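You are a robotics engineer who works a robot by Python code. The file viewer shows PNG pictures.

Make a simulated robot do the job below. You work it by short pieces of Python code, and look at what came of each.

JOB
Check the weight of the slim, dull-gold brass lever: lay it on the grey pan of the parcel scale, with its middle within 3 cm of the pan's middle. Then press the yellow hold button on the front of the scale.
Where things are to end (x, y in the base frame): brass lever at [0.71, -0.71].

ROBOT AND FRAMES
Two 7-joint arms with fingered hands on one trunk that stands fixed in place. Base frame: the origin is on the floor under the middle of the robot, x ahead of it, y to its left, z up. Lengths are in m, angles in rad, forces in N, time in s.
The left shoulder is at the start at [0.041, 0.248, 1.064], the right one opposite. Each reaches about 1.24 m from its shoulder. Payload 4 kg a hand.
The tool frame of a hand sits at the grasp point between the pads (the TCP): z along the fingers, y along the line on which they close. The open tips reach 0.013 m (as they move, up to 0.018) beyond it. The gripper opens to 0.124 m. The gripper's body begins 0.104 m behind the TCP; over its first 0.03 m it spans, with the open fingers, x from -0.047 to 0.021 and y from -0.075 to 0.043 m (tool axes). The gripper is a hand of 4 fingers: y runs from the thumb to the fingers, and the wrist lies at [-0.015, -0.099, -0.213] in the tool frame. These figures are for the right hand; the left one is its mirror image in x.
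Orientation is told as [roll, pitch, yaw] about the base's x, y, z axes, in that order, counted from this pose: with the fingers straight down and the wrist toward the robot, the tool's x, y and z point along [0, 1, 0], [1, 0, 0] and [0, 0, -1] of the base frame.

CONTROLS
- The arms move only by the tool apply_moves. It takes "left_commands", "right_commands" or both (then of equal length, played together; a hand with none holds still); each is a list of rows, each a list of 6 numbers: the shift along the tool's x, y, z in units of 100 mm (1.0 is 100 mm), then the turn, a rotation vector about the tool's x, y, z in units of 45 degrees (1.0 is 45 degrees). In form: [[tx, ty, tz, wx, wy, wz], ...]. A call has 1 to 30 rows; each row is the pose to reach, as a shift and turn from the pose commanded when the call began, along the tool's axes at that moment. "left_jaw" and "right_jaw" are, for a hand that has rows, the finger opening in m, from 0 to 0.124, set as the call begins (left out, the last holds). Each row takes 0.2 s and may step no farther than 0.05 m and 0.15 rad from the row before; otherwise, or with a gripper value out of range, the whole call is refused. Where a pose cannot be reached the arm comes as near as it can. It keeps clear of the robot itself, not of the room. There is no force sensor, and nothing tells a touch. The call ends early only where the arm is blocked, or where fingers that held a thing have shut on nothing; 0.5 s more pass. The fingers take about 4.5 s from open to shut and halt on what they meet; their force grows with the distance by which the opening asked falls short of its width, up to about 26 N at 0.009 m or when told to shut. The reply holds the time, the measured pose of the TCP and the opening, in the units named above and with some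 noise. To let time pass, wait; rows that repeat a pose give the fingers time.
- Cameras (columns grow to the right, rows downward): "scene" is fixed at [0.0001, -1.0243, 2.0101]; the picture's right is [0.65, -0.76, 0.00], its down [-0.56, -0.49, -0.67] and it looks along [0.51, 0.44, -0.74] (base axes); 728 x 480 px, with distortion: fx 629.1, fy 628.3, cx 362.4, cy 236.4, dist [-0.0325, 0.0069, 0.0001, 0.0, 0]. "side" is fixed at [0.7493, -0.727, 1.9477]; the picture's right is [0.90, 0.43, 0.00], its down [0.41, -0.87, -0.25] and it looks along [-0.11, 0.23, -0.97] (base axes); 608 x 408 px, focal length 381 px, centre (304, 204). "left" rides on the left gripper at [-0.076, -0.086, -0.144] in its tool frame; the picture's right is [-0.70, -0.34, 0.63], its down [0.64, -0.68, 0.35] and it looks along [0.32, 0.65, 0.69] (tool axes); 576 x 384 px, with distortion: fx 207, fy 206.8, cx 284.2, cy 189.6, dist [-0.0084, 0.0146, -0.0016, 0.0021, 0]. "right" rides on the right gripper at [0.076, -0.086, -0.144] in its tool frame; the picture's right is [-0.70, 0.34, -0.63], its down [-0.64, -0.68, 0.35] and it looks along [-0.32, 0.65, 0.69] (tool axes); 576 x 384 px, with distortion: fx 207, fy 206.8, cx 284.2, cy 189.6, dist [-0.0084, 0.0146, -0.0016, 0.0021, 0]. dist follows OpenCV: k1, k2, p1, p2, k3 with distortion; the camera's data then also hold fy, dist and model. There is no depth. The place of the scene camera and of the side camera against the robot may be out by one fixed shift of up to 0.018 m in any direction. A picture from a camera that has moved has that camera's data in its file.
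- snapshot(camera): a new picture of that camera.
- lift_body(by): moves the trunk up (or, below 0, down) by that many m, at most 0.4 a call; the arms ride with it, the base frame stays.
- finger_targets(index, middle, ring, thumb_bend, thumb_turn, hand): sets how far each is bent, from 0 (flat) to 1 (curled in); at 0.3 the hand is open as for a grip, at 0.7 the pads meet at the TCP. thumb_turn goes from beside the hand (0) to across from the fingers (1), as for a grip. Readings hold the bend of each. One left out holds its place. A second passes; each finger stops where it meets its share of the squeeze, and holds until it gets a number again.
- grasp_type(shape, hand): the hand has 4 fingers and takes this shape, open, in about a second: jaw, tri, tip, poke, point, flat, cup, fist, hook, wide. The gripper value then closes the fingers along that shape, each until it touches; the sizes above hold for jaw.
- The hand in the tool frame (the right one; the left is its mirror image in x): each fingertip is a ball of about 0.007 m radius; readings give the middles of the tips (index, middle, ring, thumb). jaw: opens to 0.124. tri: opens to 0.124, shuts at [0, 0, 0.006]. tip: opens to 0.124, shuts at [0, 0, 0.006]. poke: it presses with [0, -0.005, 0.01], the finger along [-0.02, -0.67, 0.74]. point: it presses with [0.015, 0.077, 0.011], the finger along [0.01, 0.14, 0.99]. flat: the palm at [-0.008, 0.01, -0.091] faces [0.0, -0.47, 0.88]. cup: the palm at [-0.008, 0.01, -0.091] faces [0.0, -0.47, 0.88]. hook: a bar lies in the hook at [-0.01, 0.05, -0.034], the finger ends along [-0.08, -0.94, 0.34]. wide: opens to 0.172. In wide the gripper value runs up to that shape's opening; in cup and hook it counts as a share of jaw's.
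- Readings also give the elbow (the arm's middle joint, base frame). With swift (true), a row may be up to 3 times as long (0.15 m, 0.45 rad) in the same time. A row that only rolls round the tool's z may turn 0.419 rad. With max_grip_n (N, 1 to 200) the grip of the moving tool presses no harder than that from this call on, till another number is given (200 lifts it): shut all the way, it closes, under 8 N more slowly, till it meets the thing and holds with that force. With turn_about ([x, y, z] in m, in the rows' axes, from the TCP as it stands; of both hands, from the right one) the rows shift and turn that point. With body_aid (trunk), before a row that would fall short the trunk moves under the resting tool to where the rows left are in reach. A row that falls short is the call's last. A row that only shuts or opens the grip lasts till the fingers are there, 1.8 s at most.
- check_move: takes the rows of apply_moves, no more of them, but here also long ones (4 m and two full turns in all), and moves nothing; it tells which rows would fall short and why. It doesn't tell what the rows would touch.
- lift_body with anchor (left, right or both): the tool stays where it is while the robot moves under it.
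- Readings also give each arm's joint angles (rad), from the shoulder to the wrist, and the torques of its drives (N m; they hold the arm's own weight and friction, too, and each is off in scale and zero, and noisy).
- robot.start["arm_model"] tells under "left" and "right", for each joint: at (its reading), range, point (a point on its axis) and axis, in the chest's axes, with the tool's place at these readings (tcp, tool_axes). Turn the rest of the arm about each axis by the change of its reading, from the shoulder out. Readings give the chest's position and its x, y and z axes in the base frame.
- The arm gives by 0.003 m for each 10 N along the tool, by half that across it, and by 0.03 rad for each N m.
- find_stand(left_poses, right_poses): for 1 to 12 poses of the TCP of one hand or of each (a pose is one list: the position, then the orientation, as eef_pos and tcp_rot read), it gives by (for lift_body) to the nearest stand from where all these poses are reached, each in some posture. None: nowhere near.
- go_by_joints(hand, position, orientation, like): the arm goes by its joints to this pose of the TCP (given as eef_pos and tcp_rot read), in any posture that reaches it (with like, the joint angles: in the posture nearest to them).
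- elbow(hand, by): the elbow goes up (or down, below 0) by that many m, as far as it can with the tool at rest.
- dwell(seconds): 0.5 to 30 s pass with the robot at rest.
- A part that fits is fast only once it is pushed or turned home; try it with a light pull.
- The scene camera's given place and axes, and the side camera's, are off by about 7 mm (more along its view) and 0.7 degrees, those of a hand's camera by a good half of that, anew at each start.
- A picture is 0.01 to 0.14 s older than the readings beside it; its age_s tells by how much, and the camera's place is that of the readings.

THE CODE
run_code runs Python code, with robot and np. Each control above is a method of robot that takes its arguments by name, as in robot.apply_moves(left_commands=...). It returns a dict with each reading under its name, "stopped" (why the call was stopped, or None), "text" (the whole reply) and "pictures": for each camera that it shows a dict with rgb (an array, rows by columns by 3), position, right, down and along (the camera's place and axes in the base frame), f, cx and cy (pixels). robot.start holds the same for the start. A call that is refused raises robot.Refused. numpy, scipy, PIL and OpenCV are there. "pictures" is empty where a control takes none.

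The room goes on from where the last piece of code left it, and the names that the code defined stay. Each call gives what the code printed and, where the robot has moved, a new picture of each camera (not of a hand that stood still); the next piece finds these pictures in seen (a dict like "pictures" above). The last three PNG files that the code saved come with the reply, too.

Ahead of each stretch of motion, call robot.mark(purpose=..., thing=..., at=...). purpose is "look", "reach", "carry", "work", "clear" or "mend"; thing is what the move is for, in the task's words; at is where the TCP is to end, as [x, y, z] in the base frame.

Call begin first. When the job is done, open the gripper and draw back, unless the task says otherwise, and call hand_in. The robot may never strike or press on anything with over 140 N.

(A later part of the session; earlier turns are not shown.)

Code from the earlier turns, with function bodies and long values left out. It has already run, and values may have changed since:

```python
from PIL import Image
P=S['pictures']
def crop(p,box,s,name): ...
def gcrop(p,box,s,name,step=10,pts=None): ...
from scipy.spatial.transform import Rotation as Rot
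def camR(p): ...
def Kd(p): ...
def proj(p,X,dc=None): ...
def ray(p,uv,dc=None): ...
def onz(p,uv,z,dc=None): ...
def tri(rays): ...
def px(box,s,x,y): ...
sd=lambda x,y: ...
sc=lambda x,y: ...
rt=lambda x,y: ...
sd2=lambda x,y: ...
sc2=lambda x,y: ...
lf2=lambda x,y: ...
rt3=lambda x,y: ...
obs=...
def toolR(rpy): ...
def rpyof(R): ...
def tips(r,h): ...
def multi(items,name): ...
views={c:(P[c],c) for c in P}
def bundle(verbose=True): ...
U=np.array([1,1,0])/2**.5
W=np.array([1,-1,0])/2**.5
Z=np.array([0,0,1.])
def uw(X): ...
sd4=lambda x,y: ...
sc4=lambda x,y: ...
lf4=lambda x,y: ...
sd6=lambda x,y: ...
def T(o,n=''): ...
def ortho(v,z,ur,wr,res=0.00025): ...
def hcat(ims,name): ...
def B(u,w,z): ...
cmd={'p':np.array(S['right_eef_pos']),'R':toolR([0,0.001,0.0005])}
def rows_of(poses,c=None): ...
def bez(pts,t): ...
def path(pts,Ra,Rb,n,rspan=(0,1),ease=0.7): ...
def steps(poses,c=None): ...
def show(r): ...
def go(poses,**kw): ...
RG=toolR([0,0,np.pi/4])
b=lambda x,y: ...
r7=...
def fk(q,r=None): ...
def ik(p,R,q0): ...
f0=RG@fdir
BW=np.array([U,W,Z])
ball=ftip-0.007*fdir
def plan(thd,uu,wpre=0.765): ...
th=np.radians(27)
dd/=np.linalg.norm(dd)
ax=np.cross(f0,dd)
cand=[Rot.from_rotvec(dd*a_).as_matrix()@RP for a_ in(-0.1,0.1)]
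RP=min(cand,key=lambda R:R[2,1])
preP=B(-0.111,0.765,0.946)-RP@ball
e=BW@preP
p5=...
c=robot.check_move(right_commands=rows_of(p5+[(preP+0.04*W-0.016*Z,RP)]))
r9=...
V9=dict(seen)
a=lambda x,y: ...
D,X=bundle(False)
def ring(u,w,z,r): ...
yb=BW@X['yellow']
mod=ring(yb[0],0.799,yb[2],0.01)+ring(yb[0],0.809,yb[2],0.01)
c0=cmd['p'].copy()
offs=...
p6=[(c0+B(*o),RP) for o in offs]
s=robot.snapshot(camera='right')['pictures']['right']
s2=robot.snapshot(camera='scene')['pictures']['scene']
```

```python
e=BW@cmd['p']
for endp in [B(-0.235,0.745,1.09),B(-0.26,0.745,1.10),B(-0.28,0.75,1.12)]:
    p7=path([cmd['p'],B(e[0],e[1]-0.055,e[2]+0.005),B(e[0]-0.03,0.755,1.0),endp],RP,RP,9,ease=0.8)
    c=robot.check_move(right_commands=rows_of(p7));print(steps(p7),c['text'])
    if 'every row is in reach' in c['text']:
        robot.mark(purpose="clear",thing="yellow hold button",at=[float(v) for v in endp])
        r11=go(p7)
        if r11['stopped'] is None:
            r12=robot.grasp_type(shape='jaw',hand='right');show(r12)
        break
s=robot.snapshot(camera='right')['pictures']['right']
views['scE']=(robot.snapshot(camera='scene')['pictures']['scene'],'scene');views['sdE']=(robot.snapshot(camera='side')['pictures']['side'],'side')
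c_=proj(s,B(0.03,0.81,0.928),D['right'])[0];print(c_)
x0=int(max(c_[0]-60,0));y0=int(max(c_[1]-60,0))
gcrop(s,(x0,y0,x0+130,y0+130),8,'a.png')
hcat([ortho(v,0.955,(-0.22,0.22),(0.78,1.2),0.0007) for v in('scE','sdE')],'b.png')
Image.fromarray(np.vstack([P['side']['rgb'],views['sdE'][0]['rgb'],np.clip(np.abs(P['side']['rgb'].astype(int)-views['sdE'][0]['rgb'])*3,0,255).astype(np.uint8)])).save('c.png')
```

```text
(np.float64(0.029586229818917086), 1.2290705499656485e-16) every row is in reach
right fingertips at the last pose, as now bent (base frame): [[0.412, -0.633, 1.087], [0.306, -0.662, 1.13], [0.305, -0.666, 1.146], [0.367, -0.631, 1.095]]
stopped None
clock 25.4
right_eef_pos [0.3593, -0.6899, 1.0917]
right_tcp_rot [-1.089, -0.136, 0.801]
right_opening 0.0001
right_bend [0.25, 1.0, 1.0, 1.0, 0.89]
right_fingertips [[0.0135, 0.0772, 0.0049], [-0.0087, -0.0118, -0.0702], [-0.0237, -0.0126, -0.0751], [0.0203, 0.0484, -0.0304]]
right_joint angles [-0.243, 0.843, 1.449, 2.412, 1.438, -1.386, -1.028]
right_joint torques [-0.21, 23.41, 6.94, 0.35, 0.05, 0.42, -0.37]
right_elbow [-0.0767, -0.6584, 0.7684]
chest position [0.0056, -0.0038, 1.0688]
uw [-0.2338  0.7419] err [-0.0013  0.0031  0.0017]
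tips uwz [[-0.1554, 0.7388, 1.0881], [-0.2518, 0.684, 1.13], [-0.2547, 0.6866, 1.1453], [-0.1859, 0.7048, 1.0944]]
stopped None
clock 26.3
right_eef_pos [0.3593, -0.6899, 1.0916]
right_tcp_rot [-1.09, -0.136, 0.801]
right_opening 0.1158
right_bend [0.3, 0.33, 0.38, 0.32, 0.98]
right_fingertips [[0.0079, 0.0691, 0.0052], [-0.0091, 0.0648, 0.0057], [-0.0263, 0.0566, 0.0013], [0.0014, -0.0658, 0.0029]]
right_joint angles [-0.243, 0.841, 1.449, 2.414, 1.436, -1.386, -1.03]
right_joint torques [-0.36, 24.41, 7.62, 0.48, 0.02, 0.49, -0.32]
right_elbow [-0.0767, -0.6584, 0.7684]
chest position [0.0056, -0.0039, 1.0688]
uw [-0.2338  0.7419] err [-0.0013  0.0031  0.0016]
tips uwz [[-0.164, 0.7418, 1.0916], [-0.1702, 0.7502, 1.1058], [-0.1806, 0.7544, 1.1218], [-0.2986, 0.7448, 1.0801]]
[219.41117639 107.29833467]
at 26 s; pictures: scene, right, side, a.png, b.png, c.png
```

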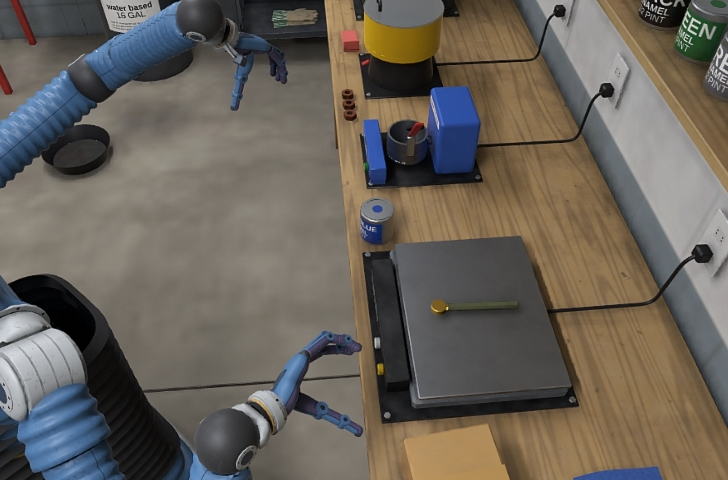

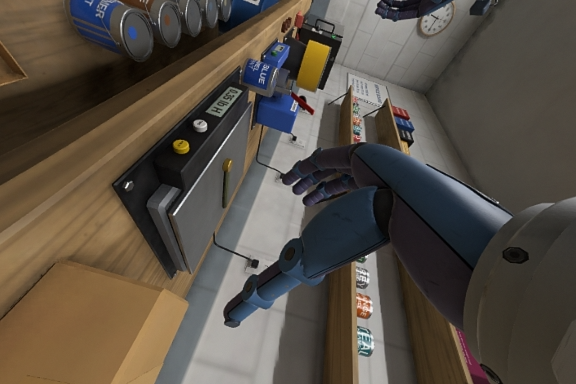

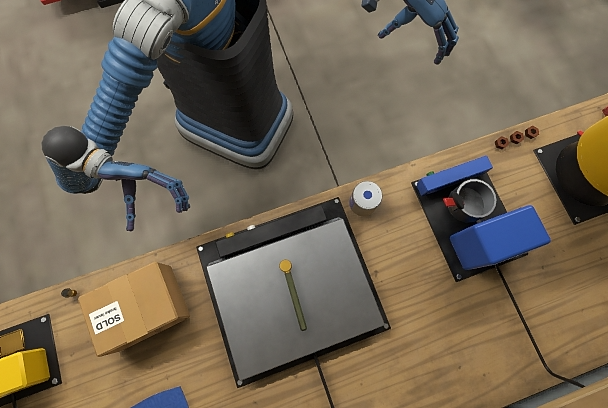

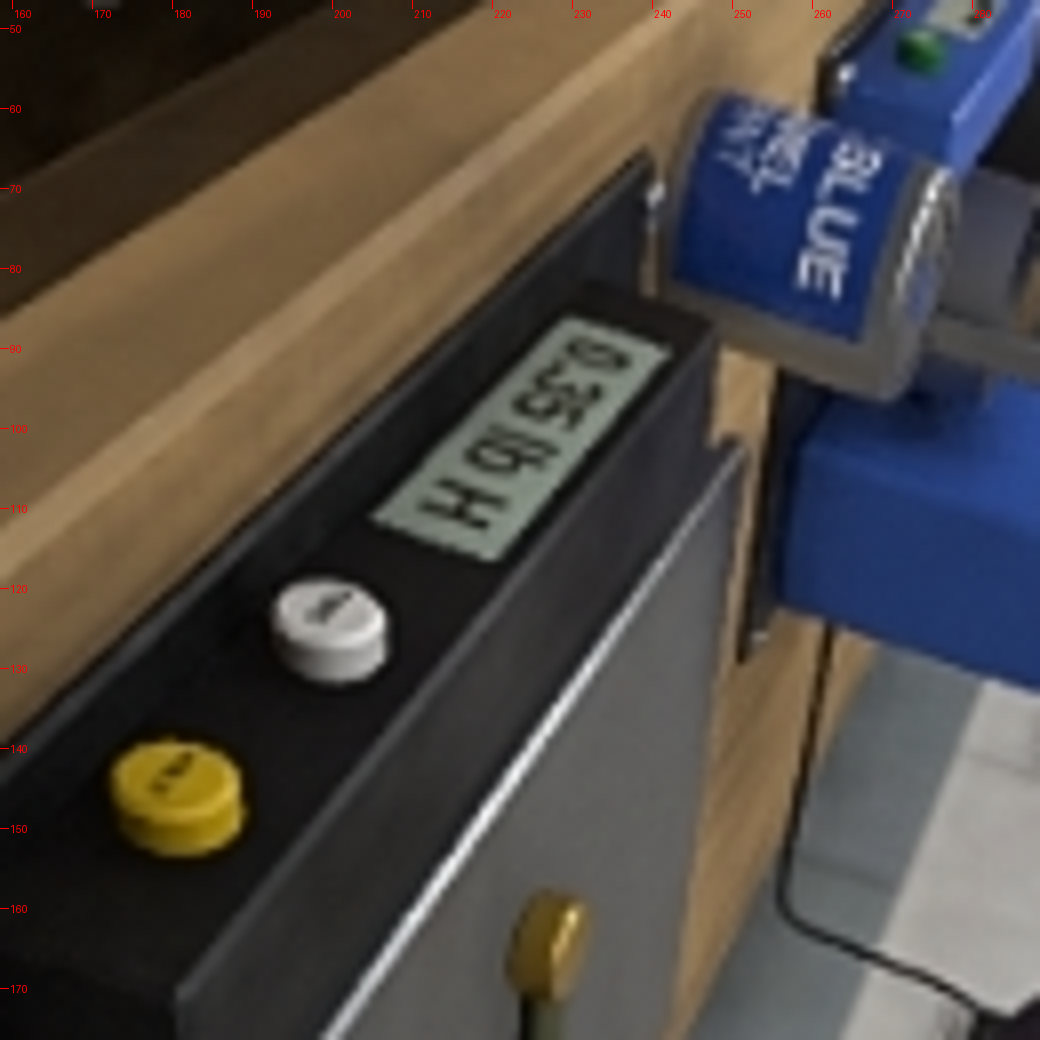

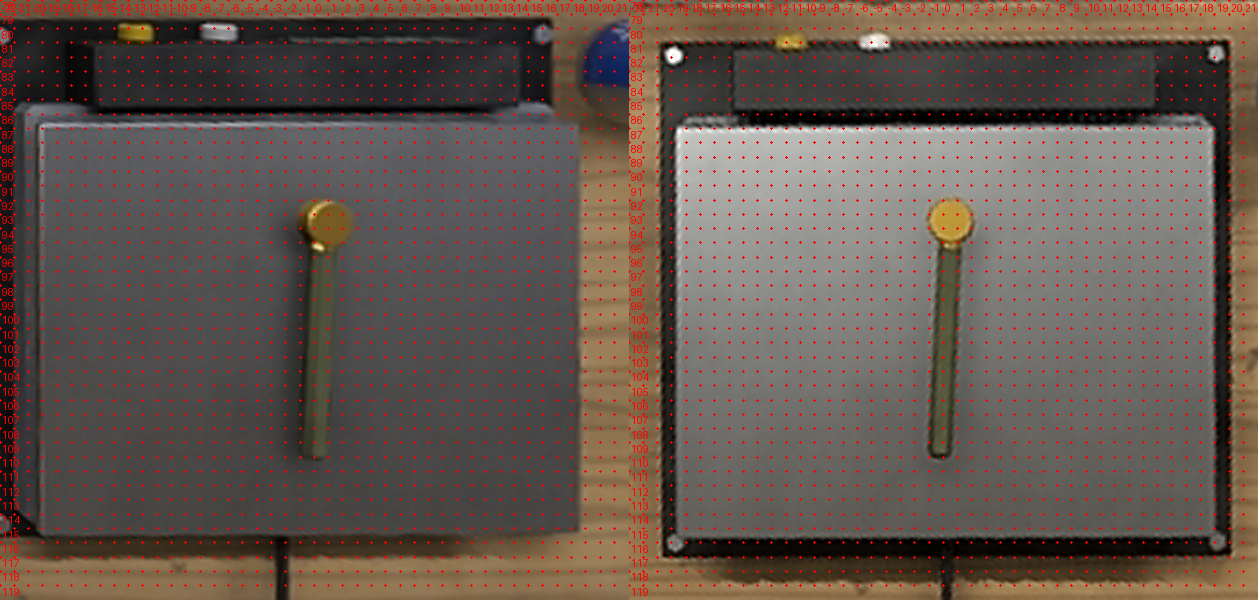

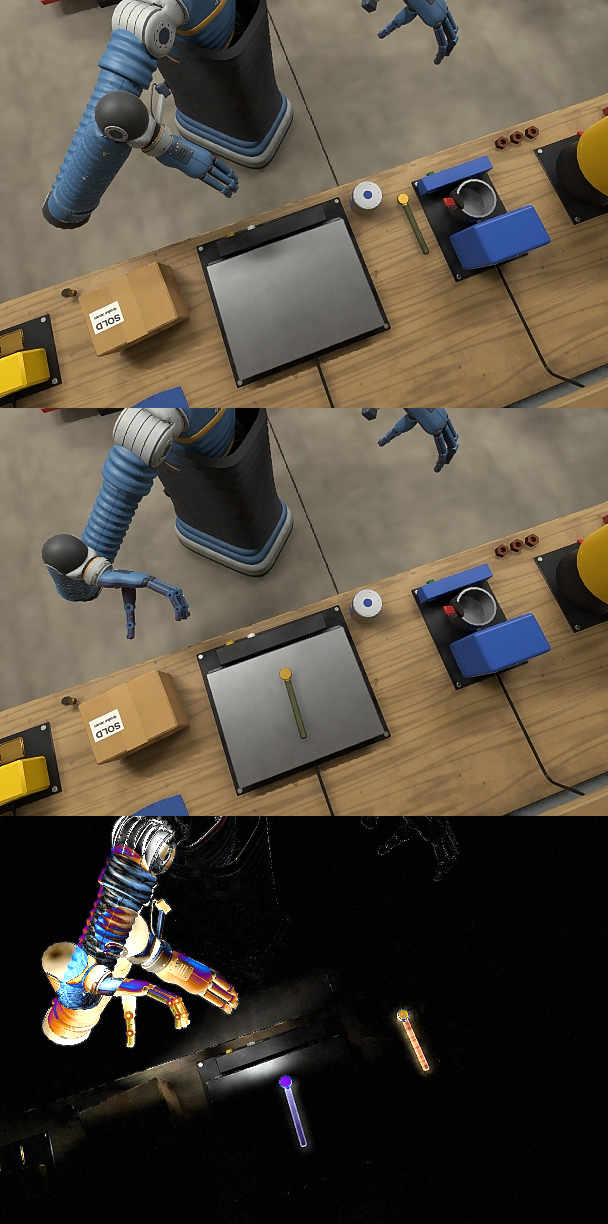

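Request:
hand_in()

```text
Handed in.
```

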